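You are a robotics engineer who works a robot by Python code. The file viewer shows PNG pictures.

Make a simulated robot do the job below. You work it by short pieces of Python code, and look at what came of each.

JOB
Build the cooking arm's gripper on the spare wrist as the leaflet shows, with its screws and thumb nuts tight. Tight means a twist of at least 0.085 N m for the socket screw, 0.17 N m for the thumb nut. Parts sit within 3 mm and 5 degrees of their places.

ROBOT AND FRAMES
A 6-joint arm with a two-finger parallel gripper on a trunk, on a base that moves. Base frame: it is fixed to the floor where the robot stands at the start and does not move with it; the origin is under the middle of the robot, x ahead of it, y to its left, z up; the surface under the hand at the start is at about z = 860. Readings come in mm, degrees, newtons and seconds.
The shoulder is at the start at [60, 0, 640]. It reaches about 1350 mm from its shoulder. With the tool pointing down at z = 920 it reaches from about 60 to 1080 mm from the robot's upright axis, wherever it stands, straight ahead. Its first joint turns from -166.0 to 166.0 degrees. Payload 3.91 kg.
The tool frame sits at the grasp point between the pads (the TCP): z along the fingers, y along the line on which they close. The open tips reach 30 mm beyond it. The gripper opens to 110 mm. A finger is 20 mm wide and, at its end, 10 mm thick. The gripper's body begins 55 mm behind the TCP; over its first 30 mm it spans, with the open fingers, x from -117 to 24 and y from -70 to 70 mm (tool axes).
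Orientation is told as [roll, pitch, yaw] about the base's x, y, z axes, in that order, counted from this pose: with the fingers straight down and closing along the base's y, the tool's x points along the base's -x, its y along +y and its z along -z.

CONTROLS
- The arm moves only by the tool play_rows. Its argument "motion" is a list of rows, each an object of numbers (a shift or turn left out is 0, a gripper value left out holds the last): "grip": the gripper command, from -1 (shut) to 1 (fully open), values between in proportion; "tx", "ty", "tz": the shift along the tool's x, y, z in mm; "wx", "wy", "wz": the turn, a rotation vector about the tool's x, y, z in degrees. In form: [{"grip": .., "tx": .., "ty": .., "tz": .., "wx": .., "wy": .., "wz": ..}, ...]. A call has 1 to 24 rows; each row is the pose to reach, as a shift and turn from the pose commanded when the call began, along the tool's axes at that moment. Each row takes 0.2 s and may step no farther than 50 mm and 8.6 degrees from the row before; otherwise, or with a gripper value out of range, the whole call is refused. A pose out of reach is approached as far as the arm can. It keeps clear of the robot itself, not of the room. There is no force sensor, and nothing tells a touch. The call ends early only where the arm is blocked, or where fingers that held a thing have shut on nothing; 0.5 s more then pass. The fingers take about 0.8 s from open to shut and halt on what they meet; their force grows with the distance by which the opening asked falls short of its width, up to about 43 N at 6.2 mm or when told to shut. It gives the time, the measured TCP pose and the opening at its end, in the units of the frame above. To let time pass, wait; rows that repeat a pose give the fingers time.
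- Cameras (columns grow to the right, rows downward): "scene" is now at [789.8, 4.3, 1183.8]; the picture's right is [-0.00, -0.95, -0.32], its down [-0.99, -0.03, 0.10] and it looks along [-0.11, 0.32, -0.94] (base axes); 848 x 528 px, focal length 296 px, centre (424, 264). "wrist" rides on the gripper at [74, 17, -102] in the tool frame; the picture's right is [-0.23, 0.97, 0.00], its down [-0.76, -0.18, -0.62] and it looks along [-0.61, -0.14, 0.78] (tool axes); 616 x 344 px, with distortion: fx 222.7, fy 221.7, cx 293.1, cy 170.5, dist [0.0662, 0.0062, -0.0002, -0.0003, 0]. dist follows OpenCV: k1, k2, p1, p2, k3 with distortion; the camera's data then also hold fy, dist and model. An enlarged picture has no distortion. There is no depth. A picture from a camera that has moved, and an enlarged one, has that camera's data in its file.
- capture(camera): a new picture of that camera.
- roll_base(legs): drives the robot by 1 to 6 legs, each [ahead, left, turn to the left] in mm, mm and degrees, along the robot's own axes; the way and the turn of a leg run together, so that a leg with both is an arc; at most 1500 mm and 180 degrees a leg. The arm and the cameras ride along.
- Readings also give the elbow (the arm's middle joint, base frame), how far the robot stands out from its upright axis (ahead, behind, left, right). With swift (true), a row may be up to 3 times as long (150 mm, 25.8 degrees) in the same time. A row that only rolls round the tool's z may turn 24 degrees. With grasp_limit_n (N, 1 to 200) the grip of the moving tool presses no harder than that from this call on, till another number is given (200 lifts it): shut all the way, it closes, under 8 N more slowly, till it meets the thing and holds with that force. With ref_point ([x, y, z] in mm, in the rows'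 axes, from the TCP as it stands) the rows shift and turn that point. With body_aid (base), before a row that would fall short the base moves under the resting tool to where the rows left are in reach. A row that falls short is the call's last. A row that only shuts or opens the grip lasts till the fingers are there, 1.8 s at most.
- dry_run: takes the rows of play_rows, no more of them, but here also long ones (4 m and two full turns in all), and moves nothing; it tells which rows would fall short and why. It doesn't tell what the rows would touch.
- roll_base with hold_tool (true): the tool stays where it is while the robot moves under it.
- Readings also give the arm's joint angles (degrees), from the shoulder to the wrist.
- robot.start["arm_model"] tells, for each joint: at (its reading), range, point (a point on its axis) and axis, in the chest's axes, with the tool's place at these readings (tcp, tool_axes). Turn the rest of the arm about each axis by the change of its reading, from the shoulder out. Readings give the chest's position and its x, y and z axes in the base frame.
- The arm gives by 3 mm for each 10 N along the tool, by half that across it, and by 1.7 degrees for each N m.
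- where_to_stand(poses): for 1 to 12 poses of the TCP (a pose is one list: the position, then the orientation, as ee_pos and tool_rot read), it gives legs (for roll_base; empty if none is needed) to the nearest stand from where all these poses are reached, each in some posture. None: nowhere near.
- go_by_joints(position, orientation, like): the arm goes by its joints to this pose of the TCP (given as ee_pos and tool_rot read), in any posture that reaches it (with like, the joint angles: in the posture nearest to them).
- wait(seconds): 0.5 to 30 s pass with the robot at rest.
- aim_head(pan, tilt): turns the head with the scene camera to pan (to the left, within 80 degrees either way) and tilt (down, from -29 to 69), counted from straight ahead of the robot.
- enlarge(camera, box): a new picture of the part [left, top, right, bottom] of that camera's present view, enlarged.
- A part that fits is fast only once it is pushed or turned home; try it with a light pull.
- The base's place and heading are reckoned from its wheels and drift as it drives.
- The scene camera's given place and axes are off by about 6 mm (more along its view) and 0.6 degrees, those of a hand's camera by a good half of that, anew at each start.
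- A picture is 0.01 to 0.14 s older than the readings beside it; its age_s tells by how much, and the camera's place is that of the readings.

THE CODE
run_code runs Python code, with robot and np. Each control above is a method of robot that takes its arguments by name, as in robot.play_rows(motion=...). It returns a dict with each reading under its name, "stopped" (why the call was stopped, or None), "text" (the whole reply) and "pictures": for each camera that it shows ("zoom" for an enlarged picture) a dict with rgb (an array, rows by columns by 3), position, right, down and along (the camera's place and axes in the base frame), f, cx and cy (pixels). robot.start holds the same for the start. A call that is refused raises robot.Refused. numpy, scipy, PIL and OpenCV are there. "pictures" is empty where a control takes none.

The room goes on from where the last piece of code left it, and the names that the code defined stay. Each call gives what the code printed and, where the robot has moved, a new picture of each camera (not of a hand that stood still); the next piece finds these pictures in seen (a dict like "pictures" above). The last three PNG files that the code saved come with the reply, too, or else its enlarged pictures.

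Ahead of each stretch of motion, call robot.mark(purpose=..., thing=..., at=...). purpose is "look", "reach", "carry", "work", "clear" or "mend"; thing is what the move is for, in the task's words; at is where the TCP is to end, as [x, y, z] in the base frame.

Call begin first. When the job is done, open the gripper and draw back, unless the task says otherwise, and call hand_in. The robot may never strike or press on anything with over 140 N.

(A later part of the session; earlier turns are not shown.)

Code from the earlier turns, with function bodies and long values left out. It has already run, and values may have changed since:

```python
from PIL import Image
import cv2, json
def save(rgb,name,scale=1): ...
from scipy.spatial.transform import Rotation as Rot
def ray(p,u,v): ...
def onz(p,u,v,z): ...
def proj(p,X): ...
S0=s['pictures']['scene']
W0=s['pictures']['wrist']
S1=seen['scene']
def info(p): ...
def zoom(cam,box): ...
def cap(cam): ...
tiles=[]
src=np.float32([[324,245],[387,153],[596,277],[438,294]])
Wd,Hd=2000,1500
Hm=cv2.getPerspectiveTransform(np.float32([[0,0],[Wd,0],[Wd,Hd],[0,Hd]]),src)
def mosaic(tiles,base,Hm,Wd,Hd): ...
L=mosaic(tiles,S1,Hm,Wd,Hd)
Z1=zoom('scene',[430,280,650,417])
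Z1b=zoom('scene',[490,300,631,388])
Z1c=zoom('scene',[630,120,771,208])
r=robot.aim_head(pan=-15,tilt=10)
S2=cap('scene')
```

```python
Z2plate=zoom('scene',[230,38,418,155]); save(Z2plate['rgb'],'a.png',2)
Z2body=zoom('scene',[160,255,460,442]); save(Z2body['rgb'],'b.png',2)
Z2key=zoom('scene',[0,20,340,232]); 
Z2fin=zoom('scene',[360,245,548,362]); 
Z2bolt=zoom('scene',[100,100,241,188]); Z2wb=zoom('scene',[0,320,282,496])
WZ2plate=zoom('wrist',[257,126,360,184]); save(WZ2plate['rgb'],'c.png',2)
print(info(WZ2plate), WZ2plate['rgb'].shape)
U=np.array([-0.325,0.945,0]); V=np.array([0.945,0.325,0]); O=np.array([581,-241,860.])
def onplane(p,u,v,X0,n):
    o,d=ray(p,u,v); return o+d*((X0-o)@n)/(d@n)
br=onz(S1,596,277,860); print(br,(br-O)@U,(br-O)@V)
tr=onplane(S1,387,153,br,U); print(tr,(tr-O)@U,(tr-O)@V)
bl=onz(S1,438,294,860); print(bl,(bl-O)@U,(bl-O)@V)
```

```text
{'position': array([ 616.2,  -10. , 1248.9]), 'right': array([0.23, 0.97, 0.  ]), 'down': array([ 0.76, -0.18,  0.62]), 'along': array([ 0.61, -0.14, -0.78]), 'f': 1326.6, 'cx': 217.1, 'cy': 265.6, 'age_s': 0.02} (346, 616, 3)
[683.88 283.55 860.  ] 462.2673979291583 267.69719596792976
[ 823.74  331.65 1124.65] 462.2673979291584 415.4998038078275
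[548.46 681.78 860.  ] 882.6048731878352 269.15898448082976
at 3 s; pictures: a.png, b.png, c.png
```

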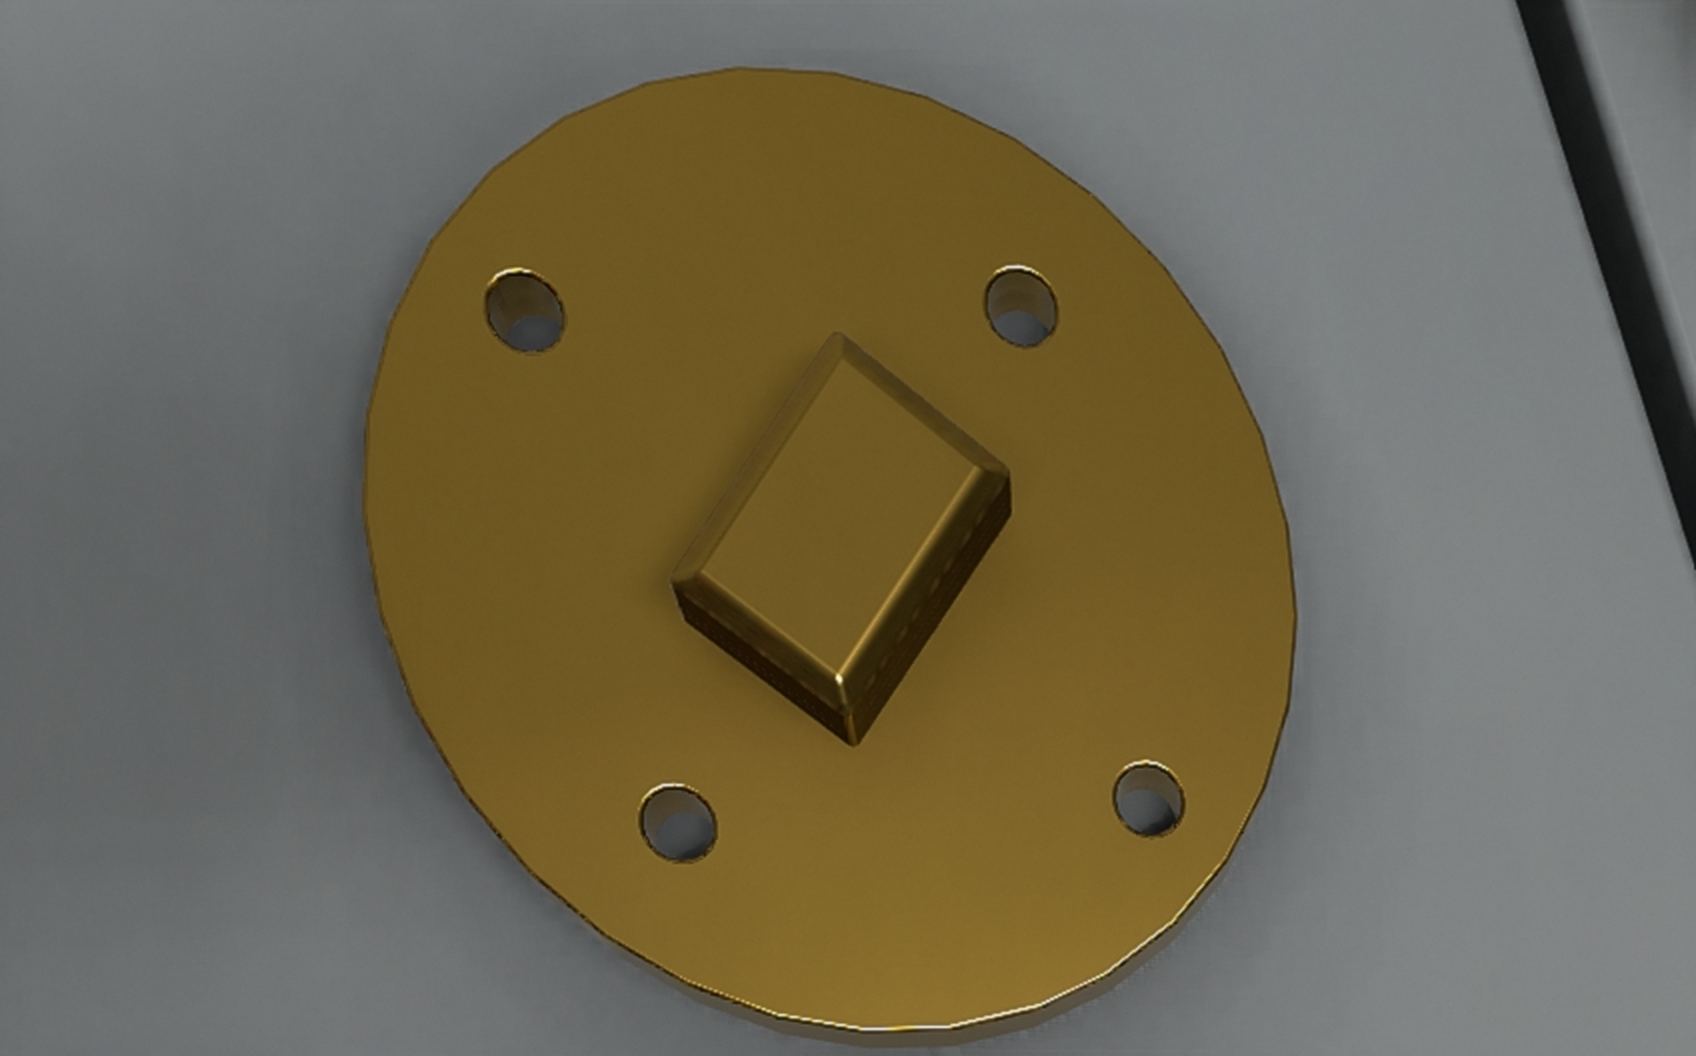

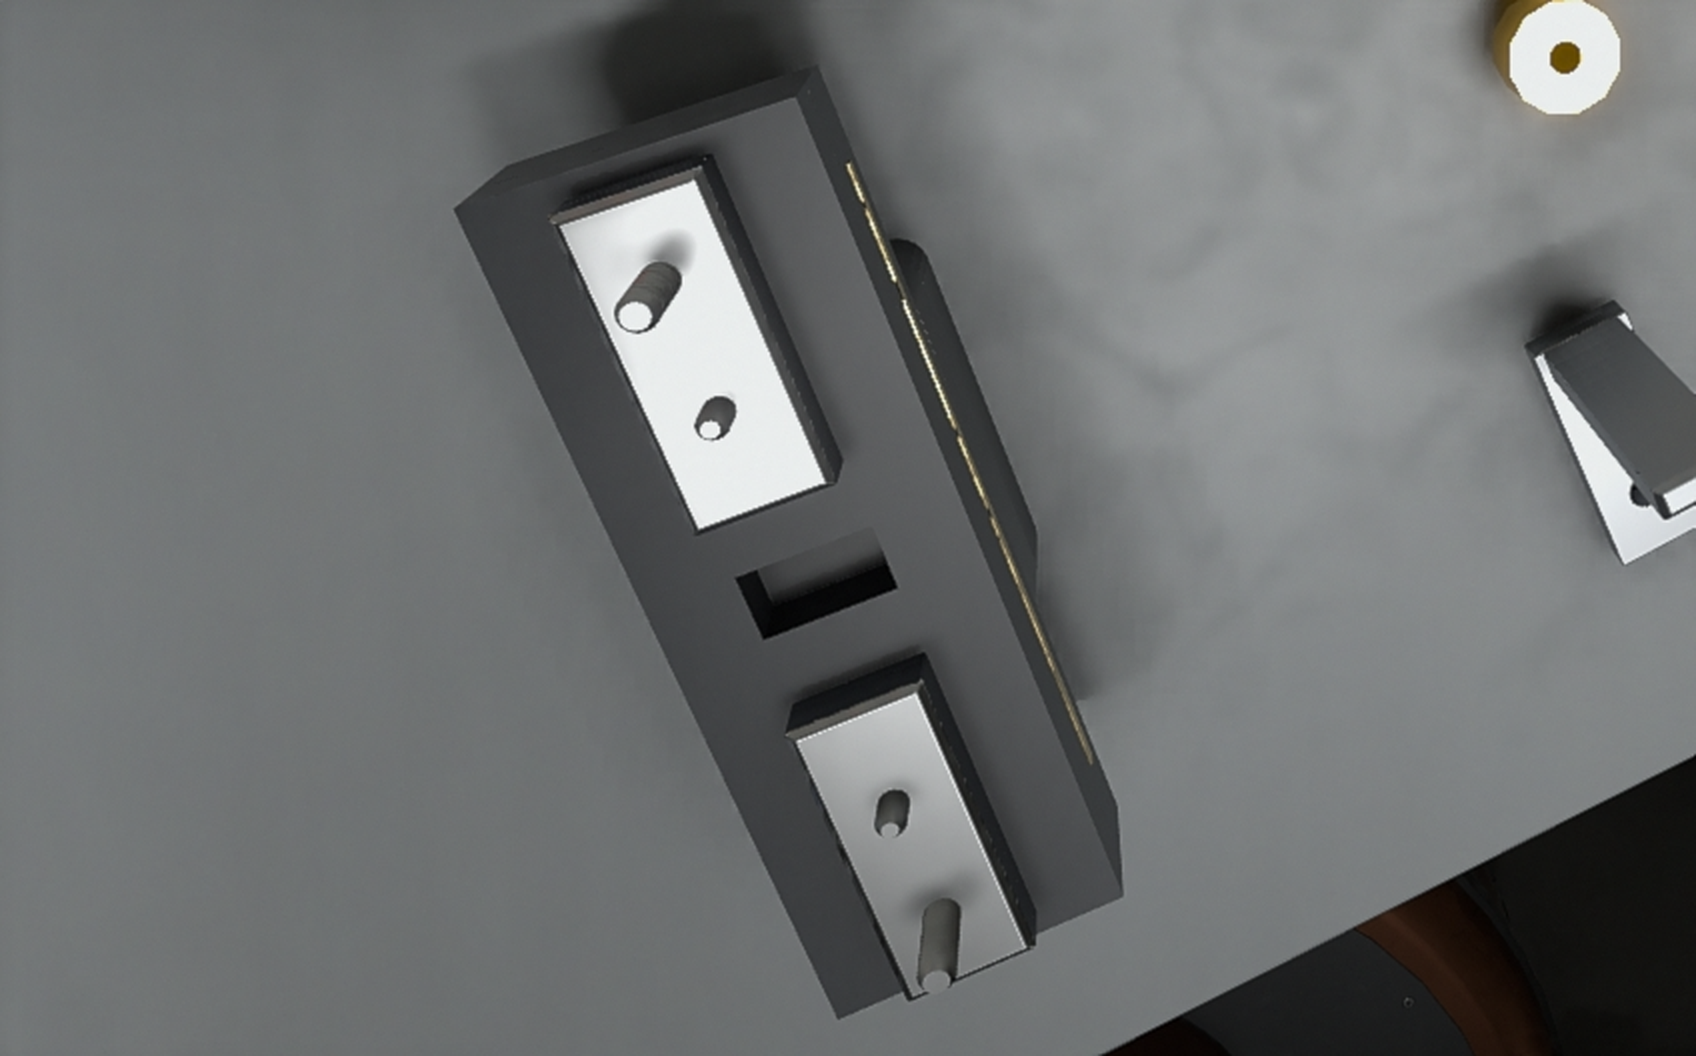

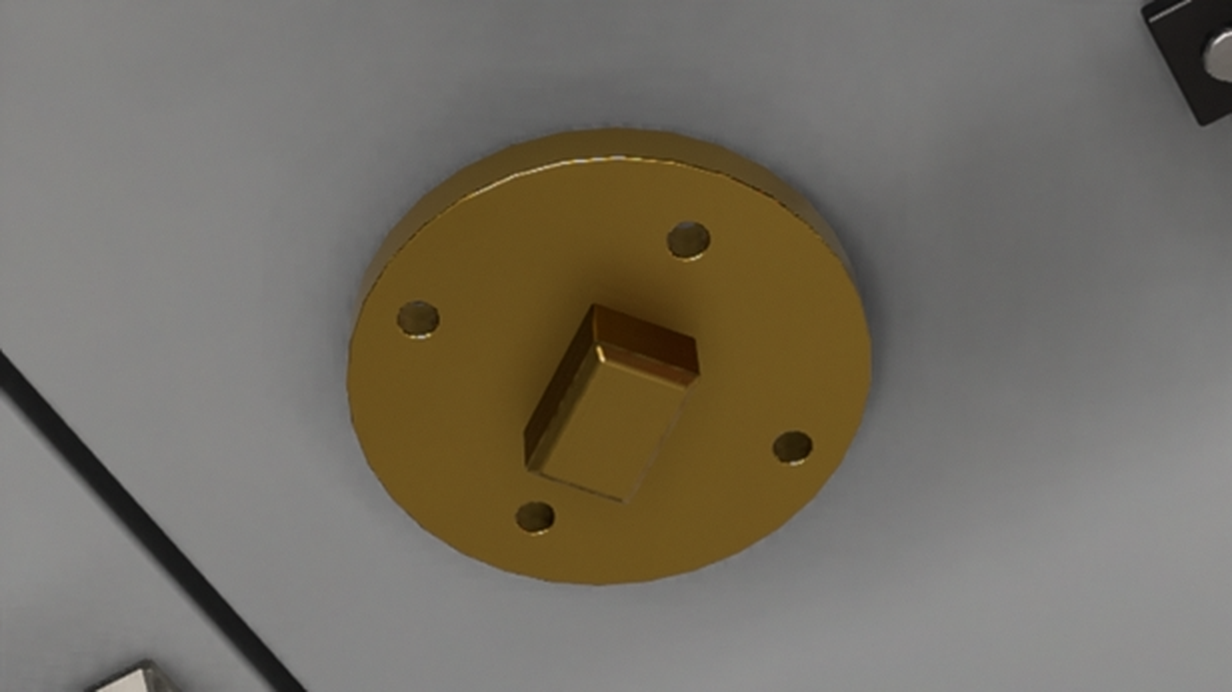

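```python
WZ2body=zoom('wrist',[170,0,350,100]); save(WZ2body['rgb'],'a.png',2)
WZ2block=zoom('wrist',[345,60,485,138]); save(WZ2block['rgb'],'b.png',2)
save(Z2key['rgb'],'c.png',2)
WZ2f1=zoom('wrist',[150,130,253,188]); WZ2f2=zoom('wrist',[350,90,453,148])
```

```text
at 3 s; pictures: a.png, b.png, c.png
```

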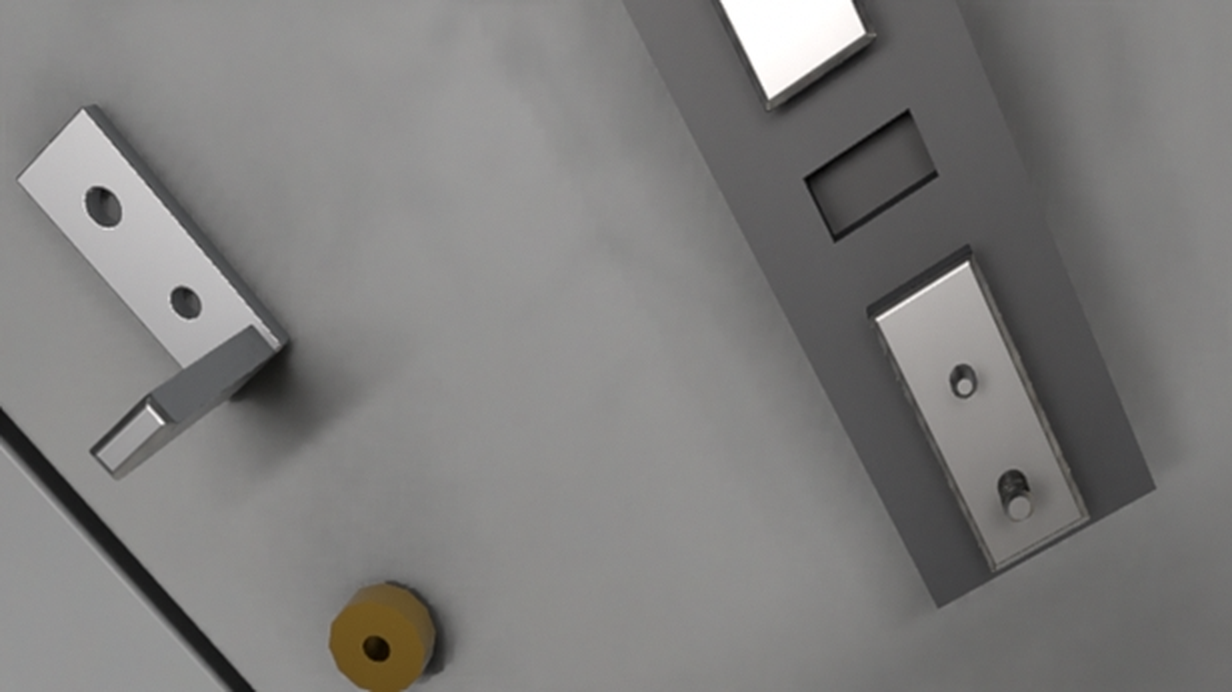

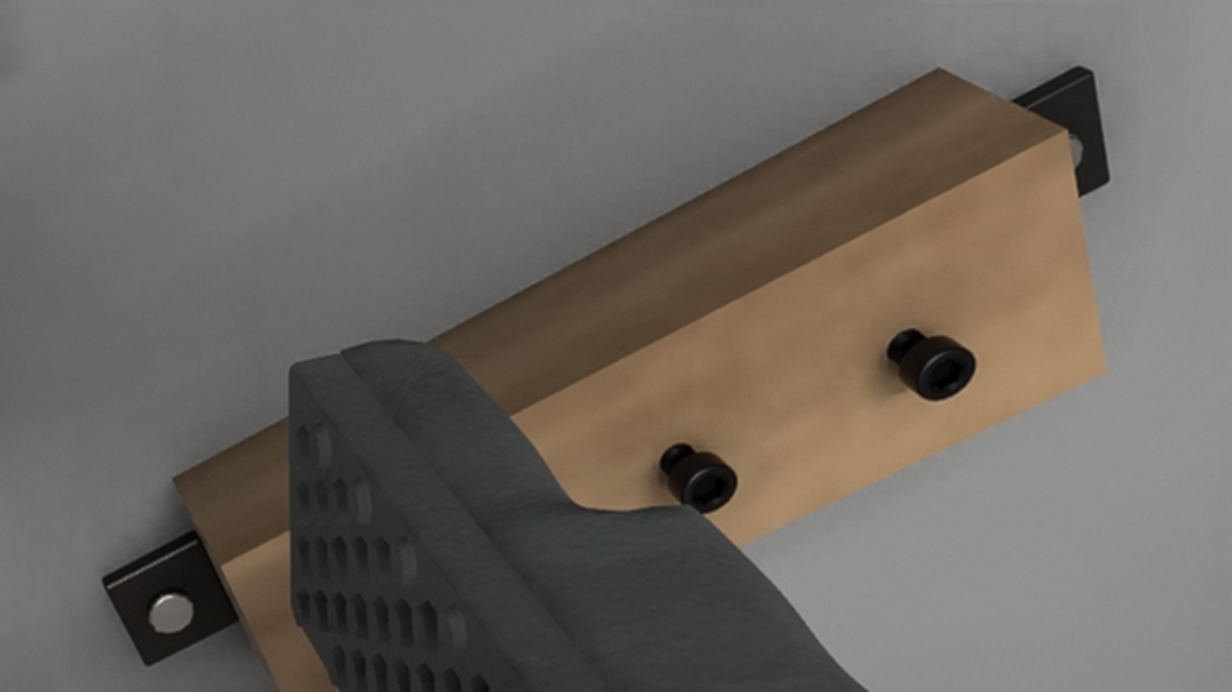

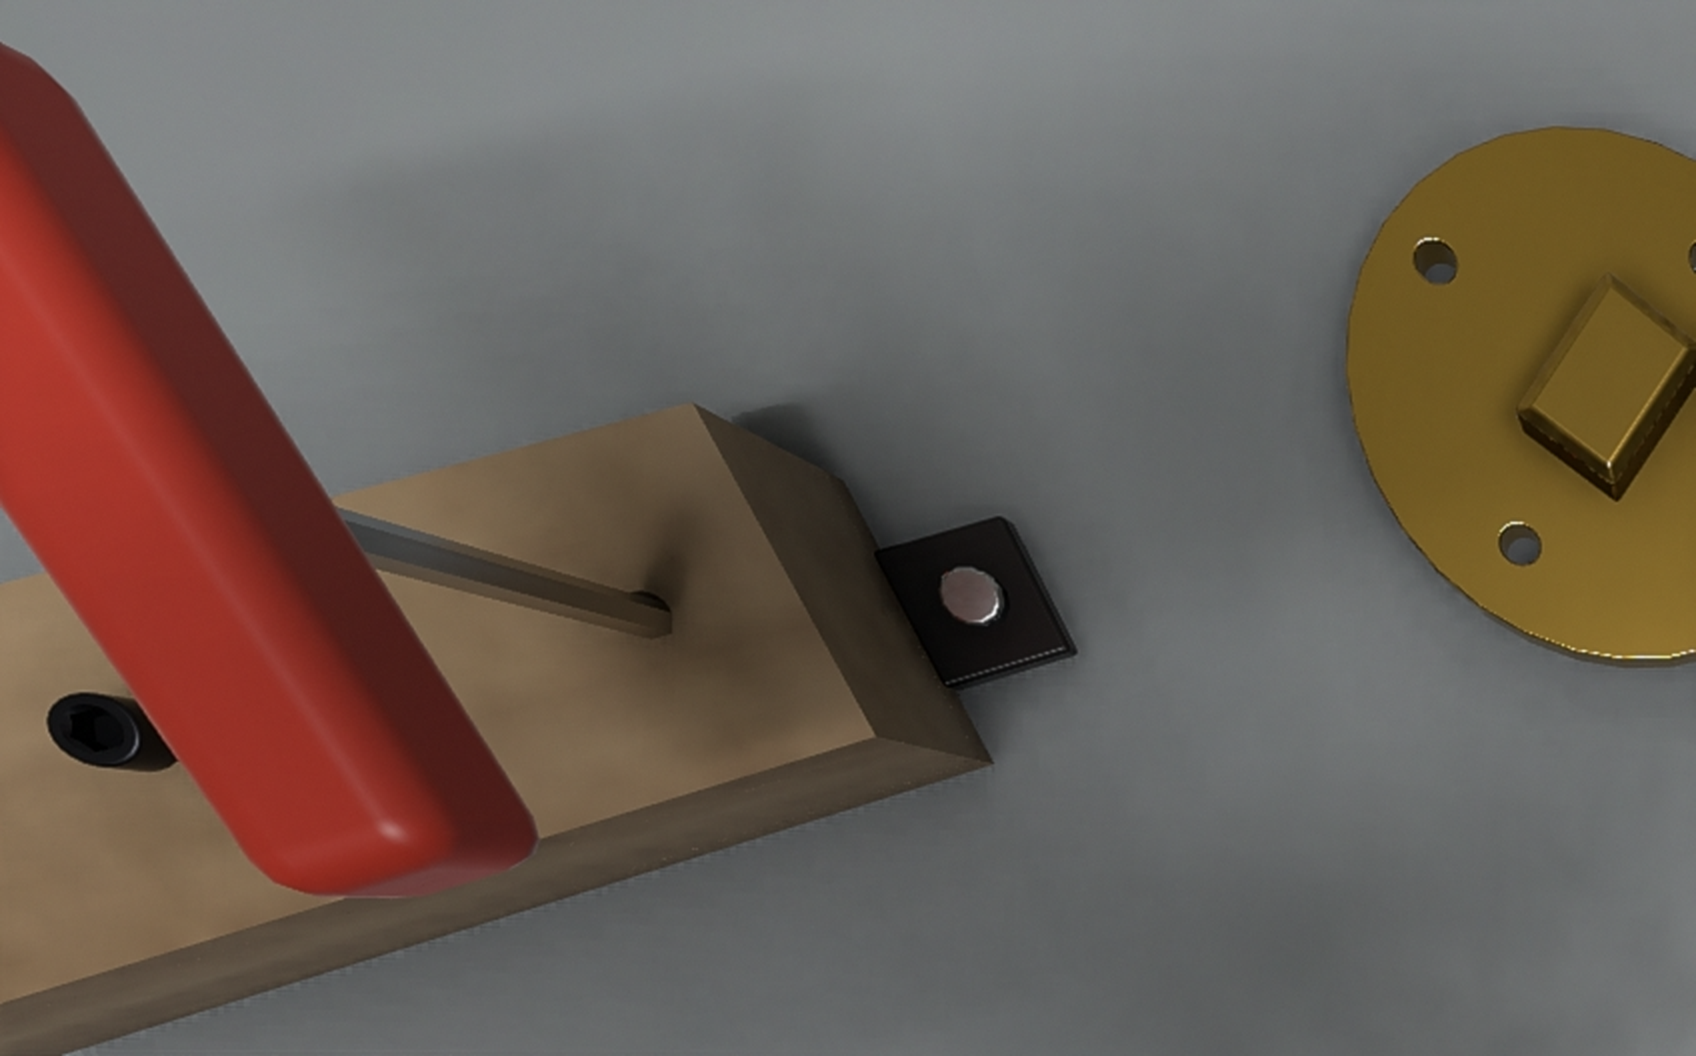

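```python
from scipy.optimize import least_squares
OBS=[]  # (cam, station, pic, name, u, v, sigma_px)
def add(cam,st,p,sc=2,sig=1.0,**pts):
    for n,(u,v) in pts.items(): OBS.append((cam,st,info(p),n,u/sc,v/sc,sig))
add('scene',2,Z2plate,hA=(525,311),hB=(1021,306),hC=(1149,799),hD=(678,823))
add('wrist',2,WZ2plate,hD=(688,241),hC=(418,319),hB=(535,518),hA=(792,447))
add('scene',2,Z2body,bFL=(455,209),bFR=(797,98),bNR=(1123,895),bNL=(838,1020),sFL=(736,578),sNL=(764,639),sNR=(897,587),studF=(635,316),pinF=(709,429),nut1=(1565,57),f1NL=(1625,563))
add('wrist',2,WZ2body,bFL=(1156,488),bFR=(938,608),sFL=(939,175),sNL=(909,109),sNR=(804,178),studF=(1019,507),pinF=(965,386),nut1=(376,649),f1NL=(85,108))
add('wrist',2,WZ2block,bolt=(171,613),kbNR=(173,480),ktNR=(223,567),ktNL=(1067,130),ktFL=(1106,372),sc1=(946,373),sc2=(709,488))
add('scene',2,Z2key,bolt=(970,595),kbNR=(994,763),ktNR=(876,737),ktFR=(694,403),sc2=(93,730))
add('scene',1,Z1c,ktFL=(85,514),sc1=(497,648),sc2=(1251,383))
add('scene',1,Z1b,flF=(314,306),flN=(433,942),wbolt=(1489,540))
add('scene',0,S0,sig=0.6,hA=(1086,213),hB=(1202,186),hC=(1222,294),hD=(1106,315),bolt=(917,355),ktFR=(866,307),ktNR=(896,405),kbNR=(913,408),ktNL=(660,500),ktFL=(631,417),flF=(458,762),flN=(497,875),wbolt=(661,738),nut1=(1419,617),bNR=(1171,927),bNL=(1055,928),bFL=(971,617))
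add('scene',2,S2,sig=0.6,wbolt=(14,840))
CAL={'scene':np.zeros(6),'wrist':np.zeros(6)}
def corr(p,cam,c=None,stc=None):
    c=CAL[cam] if c is None else c
    R=np.stack([p['right'],p['down'],p['along']],1)
    u_,_,vt=np.linalg.svd(R); R=u_@vt
    pos=np.array(p['position'])+R@c[:3]
    R=R@Rot.from_rotvec(np.radians(c[3:6])).as_matrix()
    if stc is not None:
        pos=pos+stc[:3]; R=Rot.from_rotvec(np.radians(stc[3:])).as_matrix()@R
    q=dict(p); q.update(position=pos,right=R[:,0],down=R[:,1],along=R[:,2]); return q
def tri(rays):
    A=np.zeros((3,3)); b=np.zeros(3)
    for o,d in rays:
        M=np.eye(3)-np.outer(d,d); A+=M; b+=M@o
    X=np.linalg.solve(A,b)
    return X,[float(np.linalg.norm(np.cross(X-o,d))) for o,d in rays]
LEVEL=[['hA','hB','hC','hD'],['bFL','bFR','bNR','bNL','sFL','sNL','sNR'],['ktNR','ktNL','ktFL','ktFR'],['sc1','sc2'],['flF','flN'],['bolt','wbolt']]
PTS={}
def bundle(verbose=True):
    names=sorted({o[3] for o in OBS}); names=[n for n in names if len({(o[0],o[1]) for o in OBS if o[3]==n})>=2]
    obs=[o for o in OBS if o[3] in names]
    sts=sorted({(o[0],o[1]) for o in obs})
    X0=[tri([ray(corr(o[2],o[0]),o[4],o[5]) for o in obs if o[3]==n])[0] for n in names]
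    Rn=[];Pn=[];xy=[];w=[]
    for o in obs:
        p=corr(o[2],o[0],np.zeros(6)); R=np.stack([p['right'],p['down'],p['along']],1); Rn.append(R); Pn.append(p['position'])
        d=R.T@ray(p,o[4],o[5])[1]; xy.append(d[:2]/d[2]); w.append(1/np.hypot(o[6]/p['f'],0.0003))
    Rn=np.array(Rn);Pn=np.array(Pn);xy=np.array(xy);w=np.array(w)
    ci=np.array([0 if o[0]=='scene' else 1 for o in obs]); si=np.array([sts.index((o[0],o[1])) for o in obs]); ni=np.array([names.index(o[3]) for o in obs])
    ns=len(sts)
    def res(x):
        c=x[:12].reshape(2,6); st=x[12:12+6*ns].reshape(ns,6); X=x[12+6*ns:].reshape(-1,3)
        P=Pn+np.einsum('nij,nj->ni',Rn,c[ci,:3])+st[si,:3]
        R=Rot.from_rotvec(np.radians(st[:,3:])).as_matrix()[si]@Rn@Rot.from_rotvec(np.radians(c[:,3:])).as_matrix()[ci]
        d=np.einsum('nji,nj->ni',R,X[ni]-P)
        r=[((d[:,:2]/d[:,2:]-xy)*w[:,None]).ravel(),c[0]/[4,4,7,.5,.5,.5],c[1]/[2.5,2.5,4,.3,.3,.3],(st/[.2,.2,.2,.03,.03,.03]).ravel()]
        for g in LEVEL:
            z=np.array([X[names.index(n),2] for n in g if n in names])
            if len(z)>1: r.append((z-z.mean())/0.1)
        return np.concatenate(r)
    x0=np.concatenate([CAL['scene'],CAL['wrist'],np.zeros(6*ns),np.ravel(X0)])
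    sol=least_squares(res,x0,loss='soft_l1',f_scale=2)
    sd=np.sqrt(np.diag(np.linalg.pinv(sol.jac.T@sol.jac)))
    CAL['scene']=sol.x[:6]; CAL['wrist']=sol.x[6:12]
    X=sol.x[12+6*ns:].reshape(-1,3); SX=sd[12+6*ns:].reshape(-1,3)
    for n,x in zip(names,X): PTS[n]=x
    rr=sol.fun[:2*len(obs)].reshape(-1,2)
    print('rms',np.sqrt((rr**2).mean()),'scene',CAL['scene'],sd[:6],'wrist',CAL['wrist'],sd[6:12])
    for o,r_ in zip(obs,rr):
        if np.abs(r_).max()>2.2: print('  out',o[0],o[1],o[3],r_)
    if verbose:
        for n,x,e in zip(names,X,SX):
            if verbose is True or n in verbose: print(n,x,e)
    return dict(zip(sts,sol.x[12:12+6*ns].reshape(ns,6)))
STC=bundle()
d=PTS['hB']-PTS['hD']; print(np.degrees(np.arctan2(d[1],d[0])),np.linalg.norm(d)); d=PTS['hA']-PTS['hC']; print(np.degrees(np.arctan2(d[1],d[0])),np.linalg.norm(d))
d=PTS['flF']-PTS['flN']; print(np.degrees(np.arctan2(d[1],d[0])),np.linalg.norm(d))
print('key top near',tri([ray(corr(S0,'scene'),806/2,448/2),ray(corr(Z2key,'scene'),335/2,855/2)]))
```

```text
rms 0.42431595323521043 scene [ 1.29 -3.82 -1.91 -0.75 -0.36  0.21] [0.78 3.84 2.   0.09 0.24 0.06] wrist [ 1.4   0.41 -1.66  0.16  0.07 -0.02] [1.13 2.31 1.59 0.21 0.19 0.14]
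  out scene 0 ktNL [-2.25  0.2 ]
bFL [718.43  35.81 910.82] [2.65 2.23 9.02]
bFR [732.4  -12.83 910.82] [2.79 1.71 9.01]
bNL [570.41  -6.97 910.82] [3.77 1.71 9.02]
bNR [584.76 -55.56 910.82] [3.53 1.91 9.02]
bolt [847.97  72.99 861.03] [ 4.84  3.04 10.47]
f1NL [ 608.04 -166.49  861.08] [ 3.23  4.16 10.37]
flF [608.21 340.74 937.45] [3.64 9.36 8.49]
flN [539.28 316.25 937.45] [4.9  8.75 8.49]
hA [909.04  -9.31 863.59] [ 6.17  1.92 10.45]
hB [914.34 -57.98 863.59] [ 6.3   2.14 10.45]
hC [866.49 -68.93 863.59] [ 5.21  2.28 10.45]
hD [861.25 -20.24 863.59] [ 5.09  1.89 10.45]
kbNR [820.    76.   853.83] [ 4.25  3.13 10.7 ]
ktFL [816.52 235.99 894.89] [4.14 6.73 9.55]
ktFR [867.23  92.3  894.89] [5.24 3.33 9.55]
ktNL [768.81 219.05 894.89] [3.3  6.34 9.55]
ktNR [819.39  75.79 894.89] [4.22 2.97 9.55]
nut1 [ 724.25 -149.23  871.91] [ 2.73  3.74 10.03]
pinF [686.66   0.45 928.1 ] [2.48 1.71 8.58]
sFL [654.1    2.37 910.82] [2.59 1.78 9.02]
sNL [642.89  -0.96 910.83] [2.69 1.75 9.02]
sNR [648.98 -21.97 910.82] [2.64 1.68 9.02]
sc1 [802.79 199.04 908.66] [3.87 5.8  9.23]
sc2 [816.35 160.73 908.67] [4.12 4.88 9.23]
studF [707.98   6.56 937.2 ] [2.55 1.74 8.34]
wbolt [601.63 249.99 861.03] [ 3.37  7.22 10.47]
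-35.41161996130097 65.13882690638641
54.48008455041665 73.24503846322926
19.560753981424845 73.14720790437384
key top near (array([796.85,  90.05, 977.16]), [0.19822829447092635, 0.1982282944707444])
at 3 s; pictures: none, as the robot has not moved
```

```python
robot.mark(purpose='look',thing='adapter plate',at=[691,-27.5,1147.5])
r=robot.aim_head(pan=0,tilt=30)
print(r['text'])
R3=r
S3=cap('scene'); print(info(S3)); save(S3['rgb'],'a.png',2)
W3=cap('wrist'); 
with np.printoptions(precision=4): print(info(S3),info(W3),info(WZ2plate),info(W0))
```

```text
t: 4.6
ee_pos: [691.2, -27.6, 1147.3]
tool_rot: [0.0, 0.0, 0.0]
grip_width: 109.9
joint angles: [2.4, 4.5, 0.0, 77.0, 0.0, 98.5, -2.5]
elbow: [150.1, -5.3, 1226.1]
robot x, y, heading: [0.3, -1.0, 0.1]
stands out: [801.0, 305.0, 305.0, 305.0]
chest position: [62.1, 0.9, 640.1]
chest axes: [[1.0, 0.0, -0.0034], [0.0, 1.0, 0.0001], [0.0034, -0.0001, 1.0]]
head pan, tilt: [0.0, 30.1]
{'position': array([ 748.9,  -26.9, 1181. ]), 'right': array([ 0., -1.,  0.]), 'down': array([-0.86,  0.  ,  0.5 ]), 'along': array([-0.5 , -0.  , -0.86]), 'f': 295.8, 'cx': 424.0, 'cy': 264.0, 'age_s': 0.046}
{'position': array([ 748.9,  -26.9, 1181. ]), 'right': array([ 0.0001, -1.    ,  0.0004]), 'down': array([-0.8643,  0.0001,  0.5029]), 'along': array([-0.5029, -0.0004, -0.8643]), 'f': 295.8, 'cx': 424.0, 'cy': 264.0, 'age_s': 0.046} {'position': array([ 616.2,  -10. , 1248.9]), 'right': array([0.2275, 0.9738, 0.001 ]), 'down': array([ 0.7628, -0.1789,  0.6214]), 'along': array([ 0.6052, -0.1406, -0.7835]), 'f': 222.7, 'cx': 293.1, 'cy': 170.5, 'fy': 221.7, 'dist': array([ 0.0662,  0.0062, -0.0002, -0.0003,  0.    ]), 'model': 'radial', 'age_s': 0.045} {'position': array([ 616.2,  -10. , 1248.9]), 'right': array([0.2276, 0.9738, 0.0011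]), 'down': array([ 0.7628, -0.1789,  0.6214]), 'along': array([ 0.6052, -0.1406, -0.7835]), 'f': 1326.6, 'cx': 217.1, 'cy': 265.6, 'age_s': 0.02} {'position': array([ 615.9,   -9.9, 1249. ]), 'right': array([0.2276, 0.9738, 0.0012]), 'down': array([ 0.7622, -0.1789,  0.6222]), 'along': array([ 0.606 , -0.1407, -0.7829]), 'f': 222.7, 'cx': 293.1, 'cy': 170.5, 'fy': 221.7, 'dist': array([ 0.0662,  0.0062, -0.0002, -0.0003,  0.    ]), 'model': 'radial', 'age_s': 0.023}
at 5 s; pictures: scene, wrist, a.png
```

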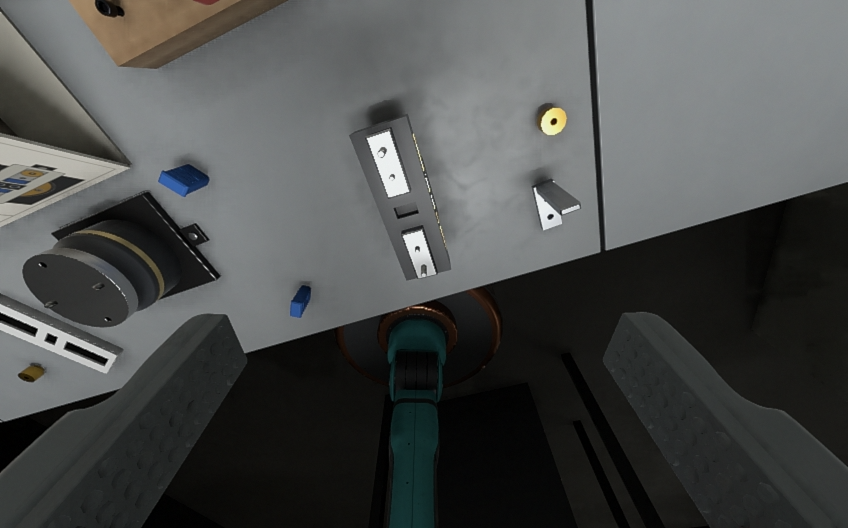

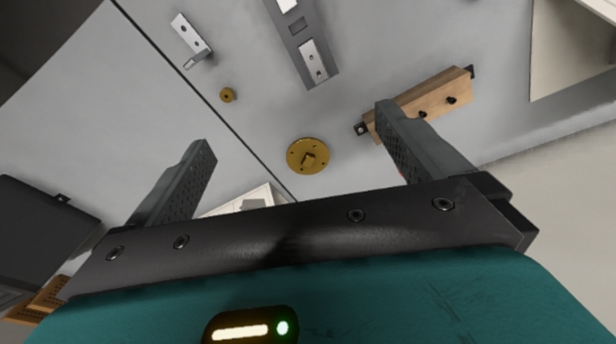

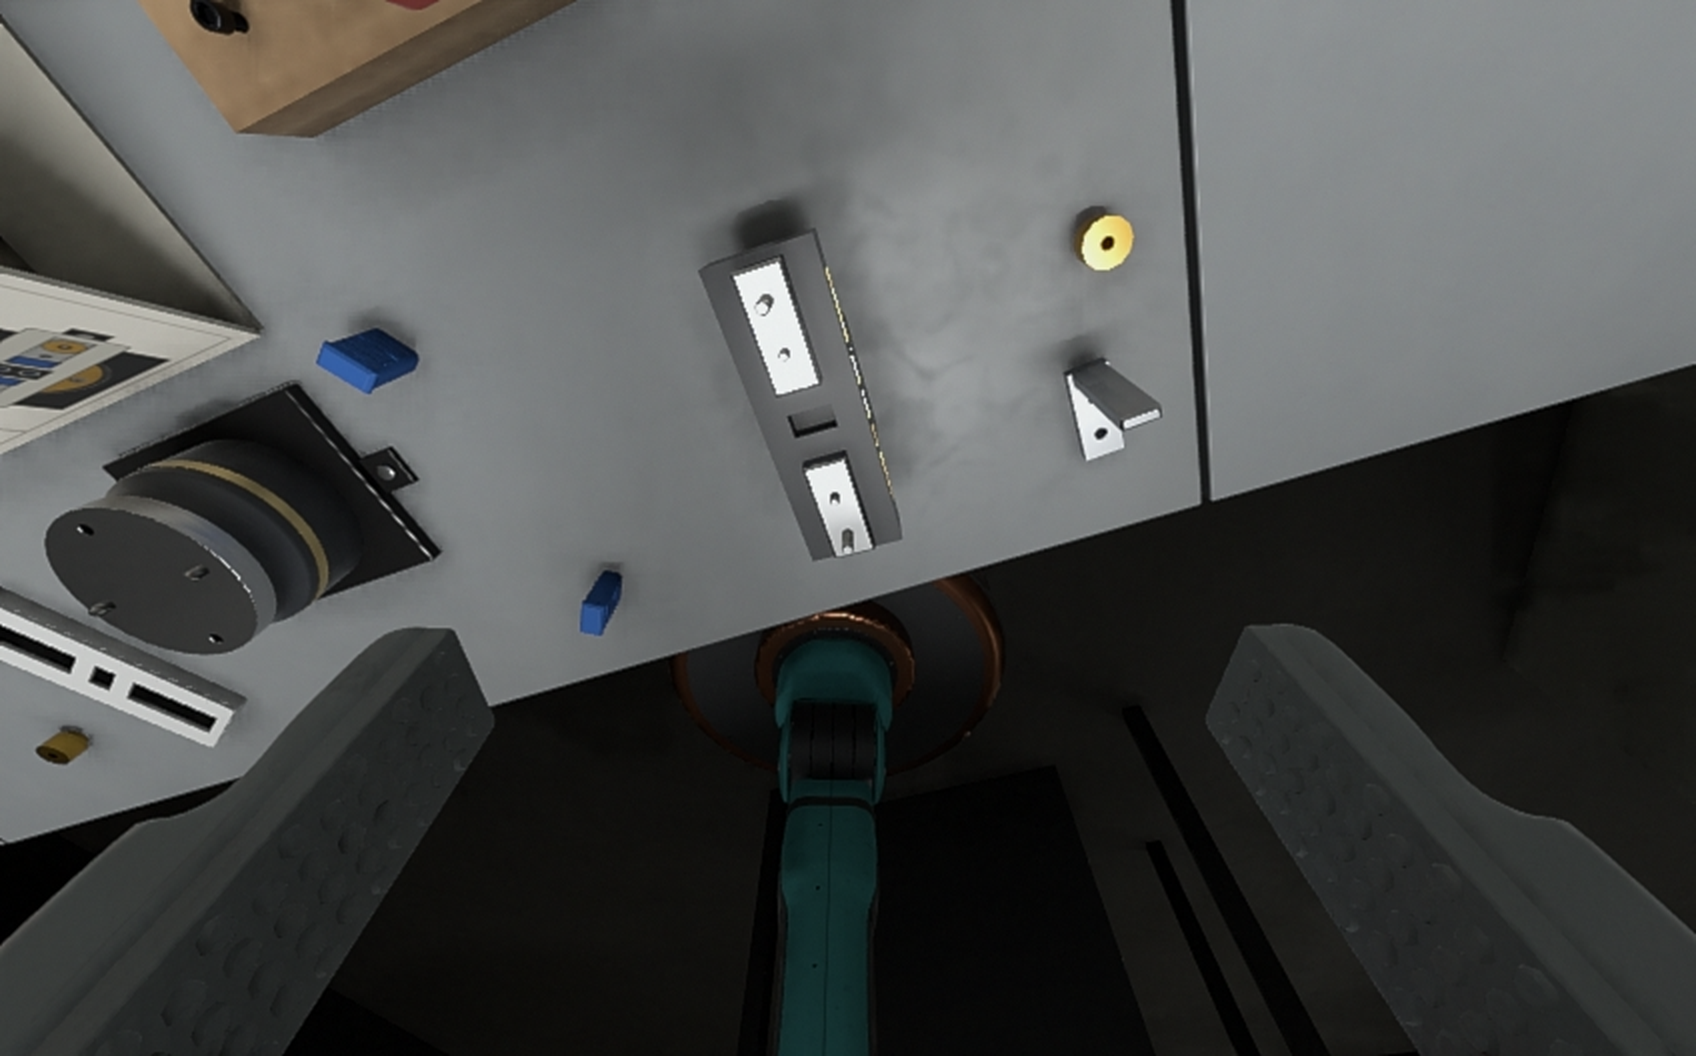

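```python
Z3body=zoom('scene',[300,100,600,287]); Z3wr=zoom('scene',[0,180,240,330]); Z3fl=zoom('scene',[150,290,291,378]); Z3fr=zoom('scene',[560,290,701,378]); Z3blk=zoom('scene',[60,0,201,88])
R0=np.diag([-1.,1,-1])
def Rm(yaw,pitch=0,roll=0): return Rot.from_euler('xyz',[roll,pitch,yaw],degrees=True).as_matrix()@R0
class C: pass
C.p=np.array([691.1,-27.55,1147.4]); C.e=np.zeros(3); C.w=110.; C.last=R3   # commanded pos, (yaw,pitch,roll), width
def g(w): return float(np.clip(w/55.-1,-1,1))
def mkrows(poses):
    CR=Rm(*C.e); rows=[]
    for q in poses:
        t=CR.T@(np.array(q[:3])-C.p); w=np.degrees(Rot.from_matrix(CR.T@Rm(*q[3:6])).as_rotvec())
        rows.append(dict(tx=float(t[0]),ty=float(t[1]),tz=float(t[2]),wx=float(w[0]),wy=float(w[1]),wz=float(w[2]),grip=g(q[6])))
    return rows
def state(): return np.concatenate([C.p,C.e,[C.w]])
def report(r):
    print('t',r['t'],'cmd',C.p,C.e[::-1],'| meas',r['ee_pos'],r['tool_rot'],'d',np.array(r['ee_pos'])-C.p,'grip',r['grip_width'],'j7',r['joint angles'][-1],'stopped',r['stopped'])
def play(poses,quiet=False,**kw):
    r=robot.play_rows(motion=mkrows(poses),**kw)
    q=np.array(poses[-1],float); C.p=q[:3]; C.e=q[3:6]; C.w=q[6]; C.last=r
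    if not quiet: report(r)
    if r['stopped']: print(r['text']); raise RuntimeError('stopped')
    return r
def wp(p=None,yaw=None,w=None,pitch=None,roll=None,prev=None):
    q=(state() if prev is None else prev).copy()
    if p is not None: q[:3]=p
    for i,v in ((3,yaw),(4,pitch),(5,roll),(6,w)):
        if v is not None: q[i]=v
    return q
def path(wps,v=40,wv=7.5,blend=40,ease=True,nmin=1):
    Q=[state()]
    for d in wps: Q.append(wp(prev=Q[-1],**d))
    Q=np.array(Q)
    pts=[Q[0]]
    for i in range(1,len(Q)-1):
        a,b,c=Q[i-1],Q[i],Q[i+1]
        fa=min(0.5,blend/max(np.linalg.norm((b-a)[:3]),1e-6)); fc=min(0.5,blend/max(np.linalg.norm((c-b)[:3]),1e-6))
        p0=b+(a-b)*fa; p2=b+(c-b)*fc
        for t in np.linspace(0,1,15): pts.append((1-t)**2*p0+2*t*(1-t)*b+t*t*p2)
    pts.append(Q[-1]); pts=np.array(pts); d=np.diff(pts,axis=0)
    cost=np.maximum(np.linalg.norm(d[:,:3],axis=1)/v,np.linalg.norm(d[:,3:6],axis=1)/wv)+1e-9
    S=np.concatenate([[0],np.cumsum(cost)])
    n=max(nmin,1)
    while True:
        k=np.arange(n); sp=np.minimum(1,np.minimum((k+1)/2.5,(n-k)/3.)) if ease else np.ones(n)
        if sp.sum()>=S[-1]-1e-6: break
        n+=1
    ss=np.cumsum(sp)/sp.sum()*S[-1]
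    return np.stack([np.interp(ss,S,pts[:,j]) for j in range(7)],1)
def go(*wps,v=40,wv=7.5,blend=40,ease=True,nmin=1,**kw):
    P=path(wps,v,wv,blend,ease,nmin)
    for i in range(0,len(P),24): r=play(P[i:i+24],**kw)
    return r
robot.mark(purpose='reach',thing='adapter plate',at=[886,-39,903])
P=path([dict(p=[886,-39,1040],yaw=54.5,w=60),dict(p=[886,-39,965])],blend=60)
print(len(P)); print(robot.dry_run(motion=mkrows(P))['text'])
r=play(P); R4=r
print(r['text'])
S4=cap('scene'); W4=cap('wrist')
with np.printoptions(precision=4): print(info(S4))
```

```text
11
every row is in reach
t 8.1 cmd [886. -39. 965.] [ 0.   0.  54.5] | meas [883.2, -40.6, 964.0] [0.1, 0.1, 54.4] d [-2.8 -1.6 -1. ] grip 60.0 j7 -57.2 stopped None
t: 8.1
ee_pos: [883.2, -40.6, 964.0]
tool_rot: [0.1, 0.1, 54.4]
grip_width: 60.0
joint angles: [2.8, 22.5, 0.0, 71.8, 0.0, 85.5, -57.2]
elbow: [329.4, -17.4, 1169.5]
joints allow a turn about the tool's z of: [230.0, -110.0]
robot x, y, heading: [0.3, -1.0, 0.1]
stands out: [974.0, 305.0, 305.0, 305.0]
chest position: [62.3, -0.7, 639.8]
chest axes: [[1.0, 0.0, -0.0048], [0.0, 1.0, 0.0002], [0.0048, -0.0002, 1.0]]
head pan, tilt: [0.0, 30.1]
{'position': array([917. ,   6.9, 999.7]), 'right': array([ 0.8125, -0.5829, -0.001 ]), 'down': array([-0.5034, -0.7025,  0.5031]), 'along': array([-0.294 , -0.4083, -0.8642]), 'f': 295.8, 'cx': 424.0, 'cy': 264.0, 'age_s': 0.019}
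at 8 s; pictures: scene, wrist, 037_zoom.png, 038_zoom.png, 039_zoom.png
```

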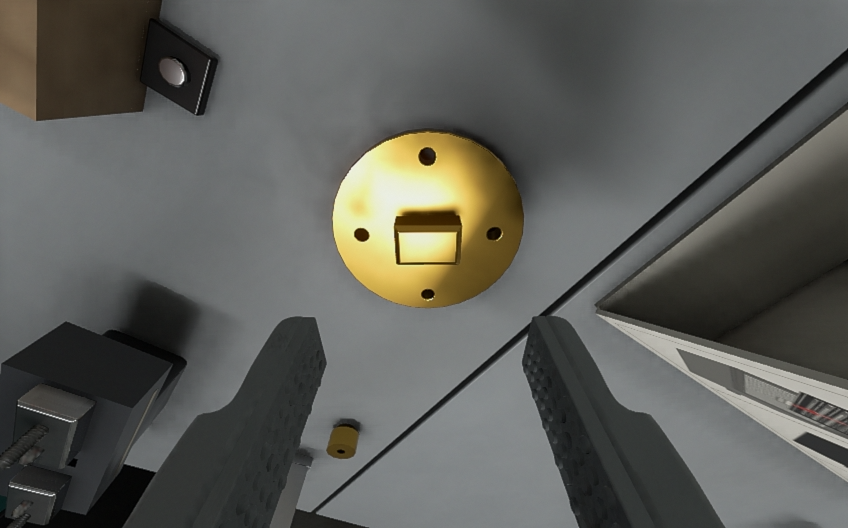

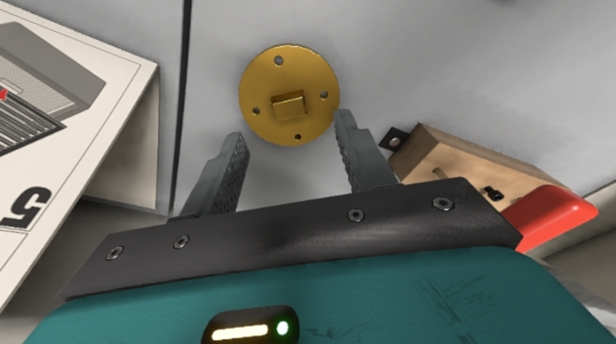

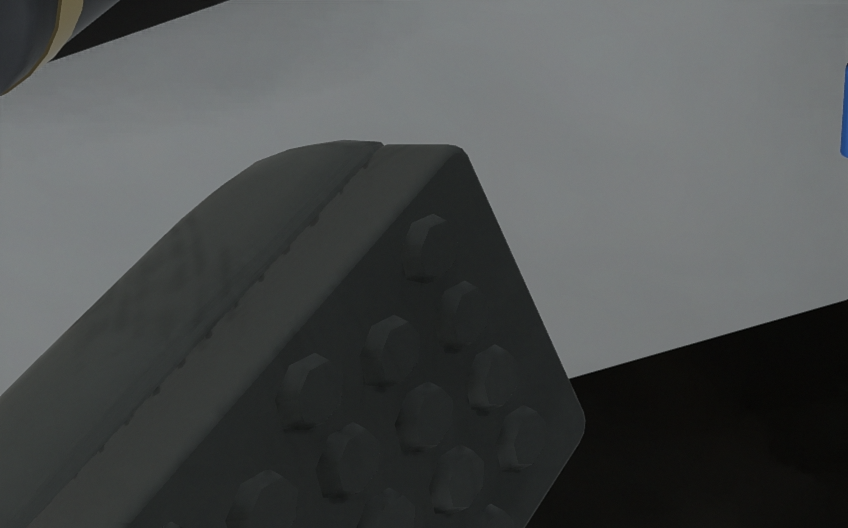

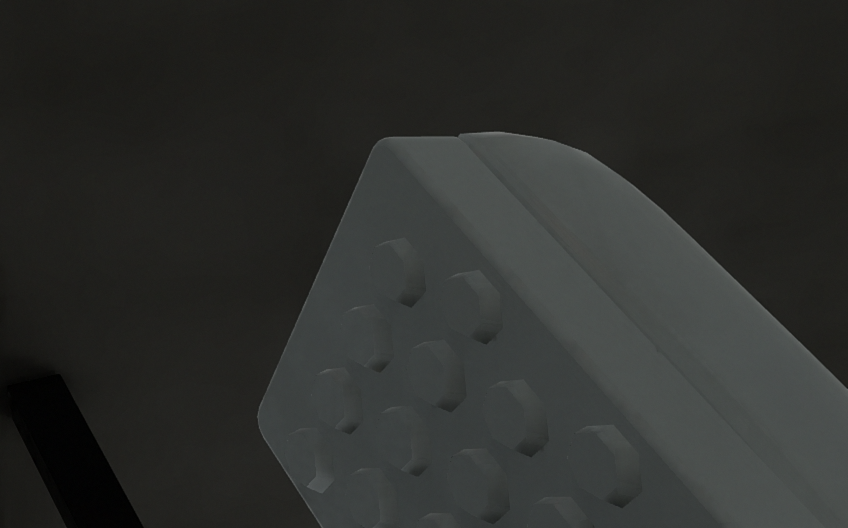

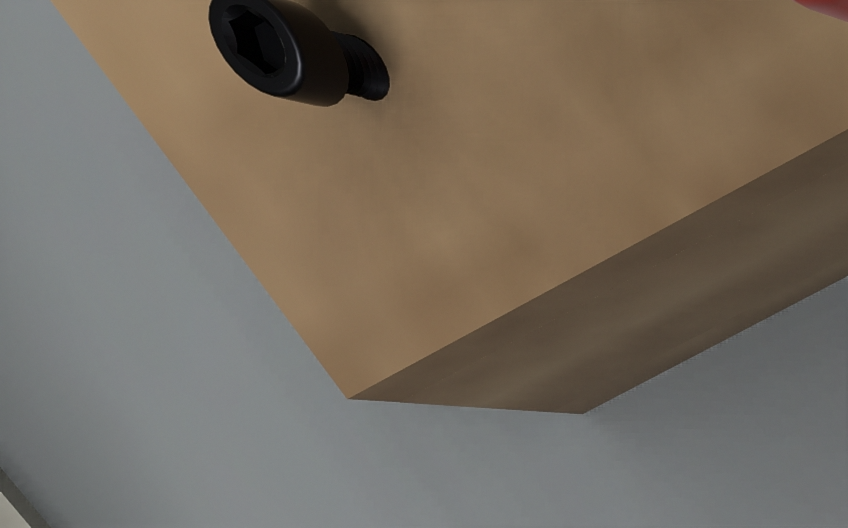

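```python
def Rmeas(r): a=r['tool_rot']; return Rm(a[2],a[1],a[0])
for r,S,W in ((R3,S3,W3),(R4,S4,W4)):
    Rr=Rmeas(r); print(Rr.T@(S['position']-r['ee_pos']),Rr.T@(W['position']-r['ee_pos']))
Z4=zoom('scene',[275,125,580,315]); save(Z4['rgb'],'a.png',2)
WZ4=zoom('wrist',[190,40,390,152]); save(WZ4['rgb'],'b.png',2)
Z4b=zoom('scene',[20,0,230,131]); WZ4b=zoom('wrist',[375,110,495,177]); Z4n=zoom('scene',[0,300,366,528]); 
def sheet(ps,name,cols=2,sc=1):
    W=max(p['rgb'].shape[1] for p in ps); H=max(p['rgb'].shape[0] for p in ps)
    W=int(np.ceil(W*sc/100)*100); H=int(np.ceil(H*sc/100)*100)
    im=Image.new('RGB',(W*cols,H*((len(ps)+cols-1)//cols)))
    for i,p in enumerate(ps):
        a=Image.fromarray(p['rgb']); 
        if sc!=1: a=a.resize((int(a.width*sc),int(a.height*sc)),Image.LANCZOS)
        im.paste(a,(W*(i%cols),H*(i//cols)))
    im.save(name); print(name,'cell',W,H)
sheet([Z4b,WZ4b,Z4n,Z3body],'c.png')
```

```text
[-57.7   0.7 -33.7] [  75.    17.6 -101.6]
[-58.24   0.23 -35.8 ] [  74.18   18.16 -102.64]
c.png cell 900 600
at 8 s; pictures: a.png, b.png, c.png
```

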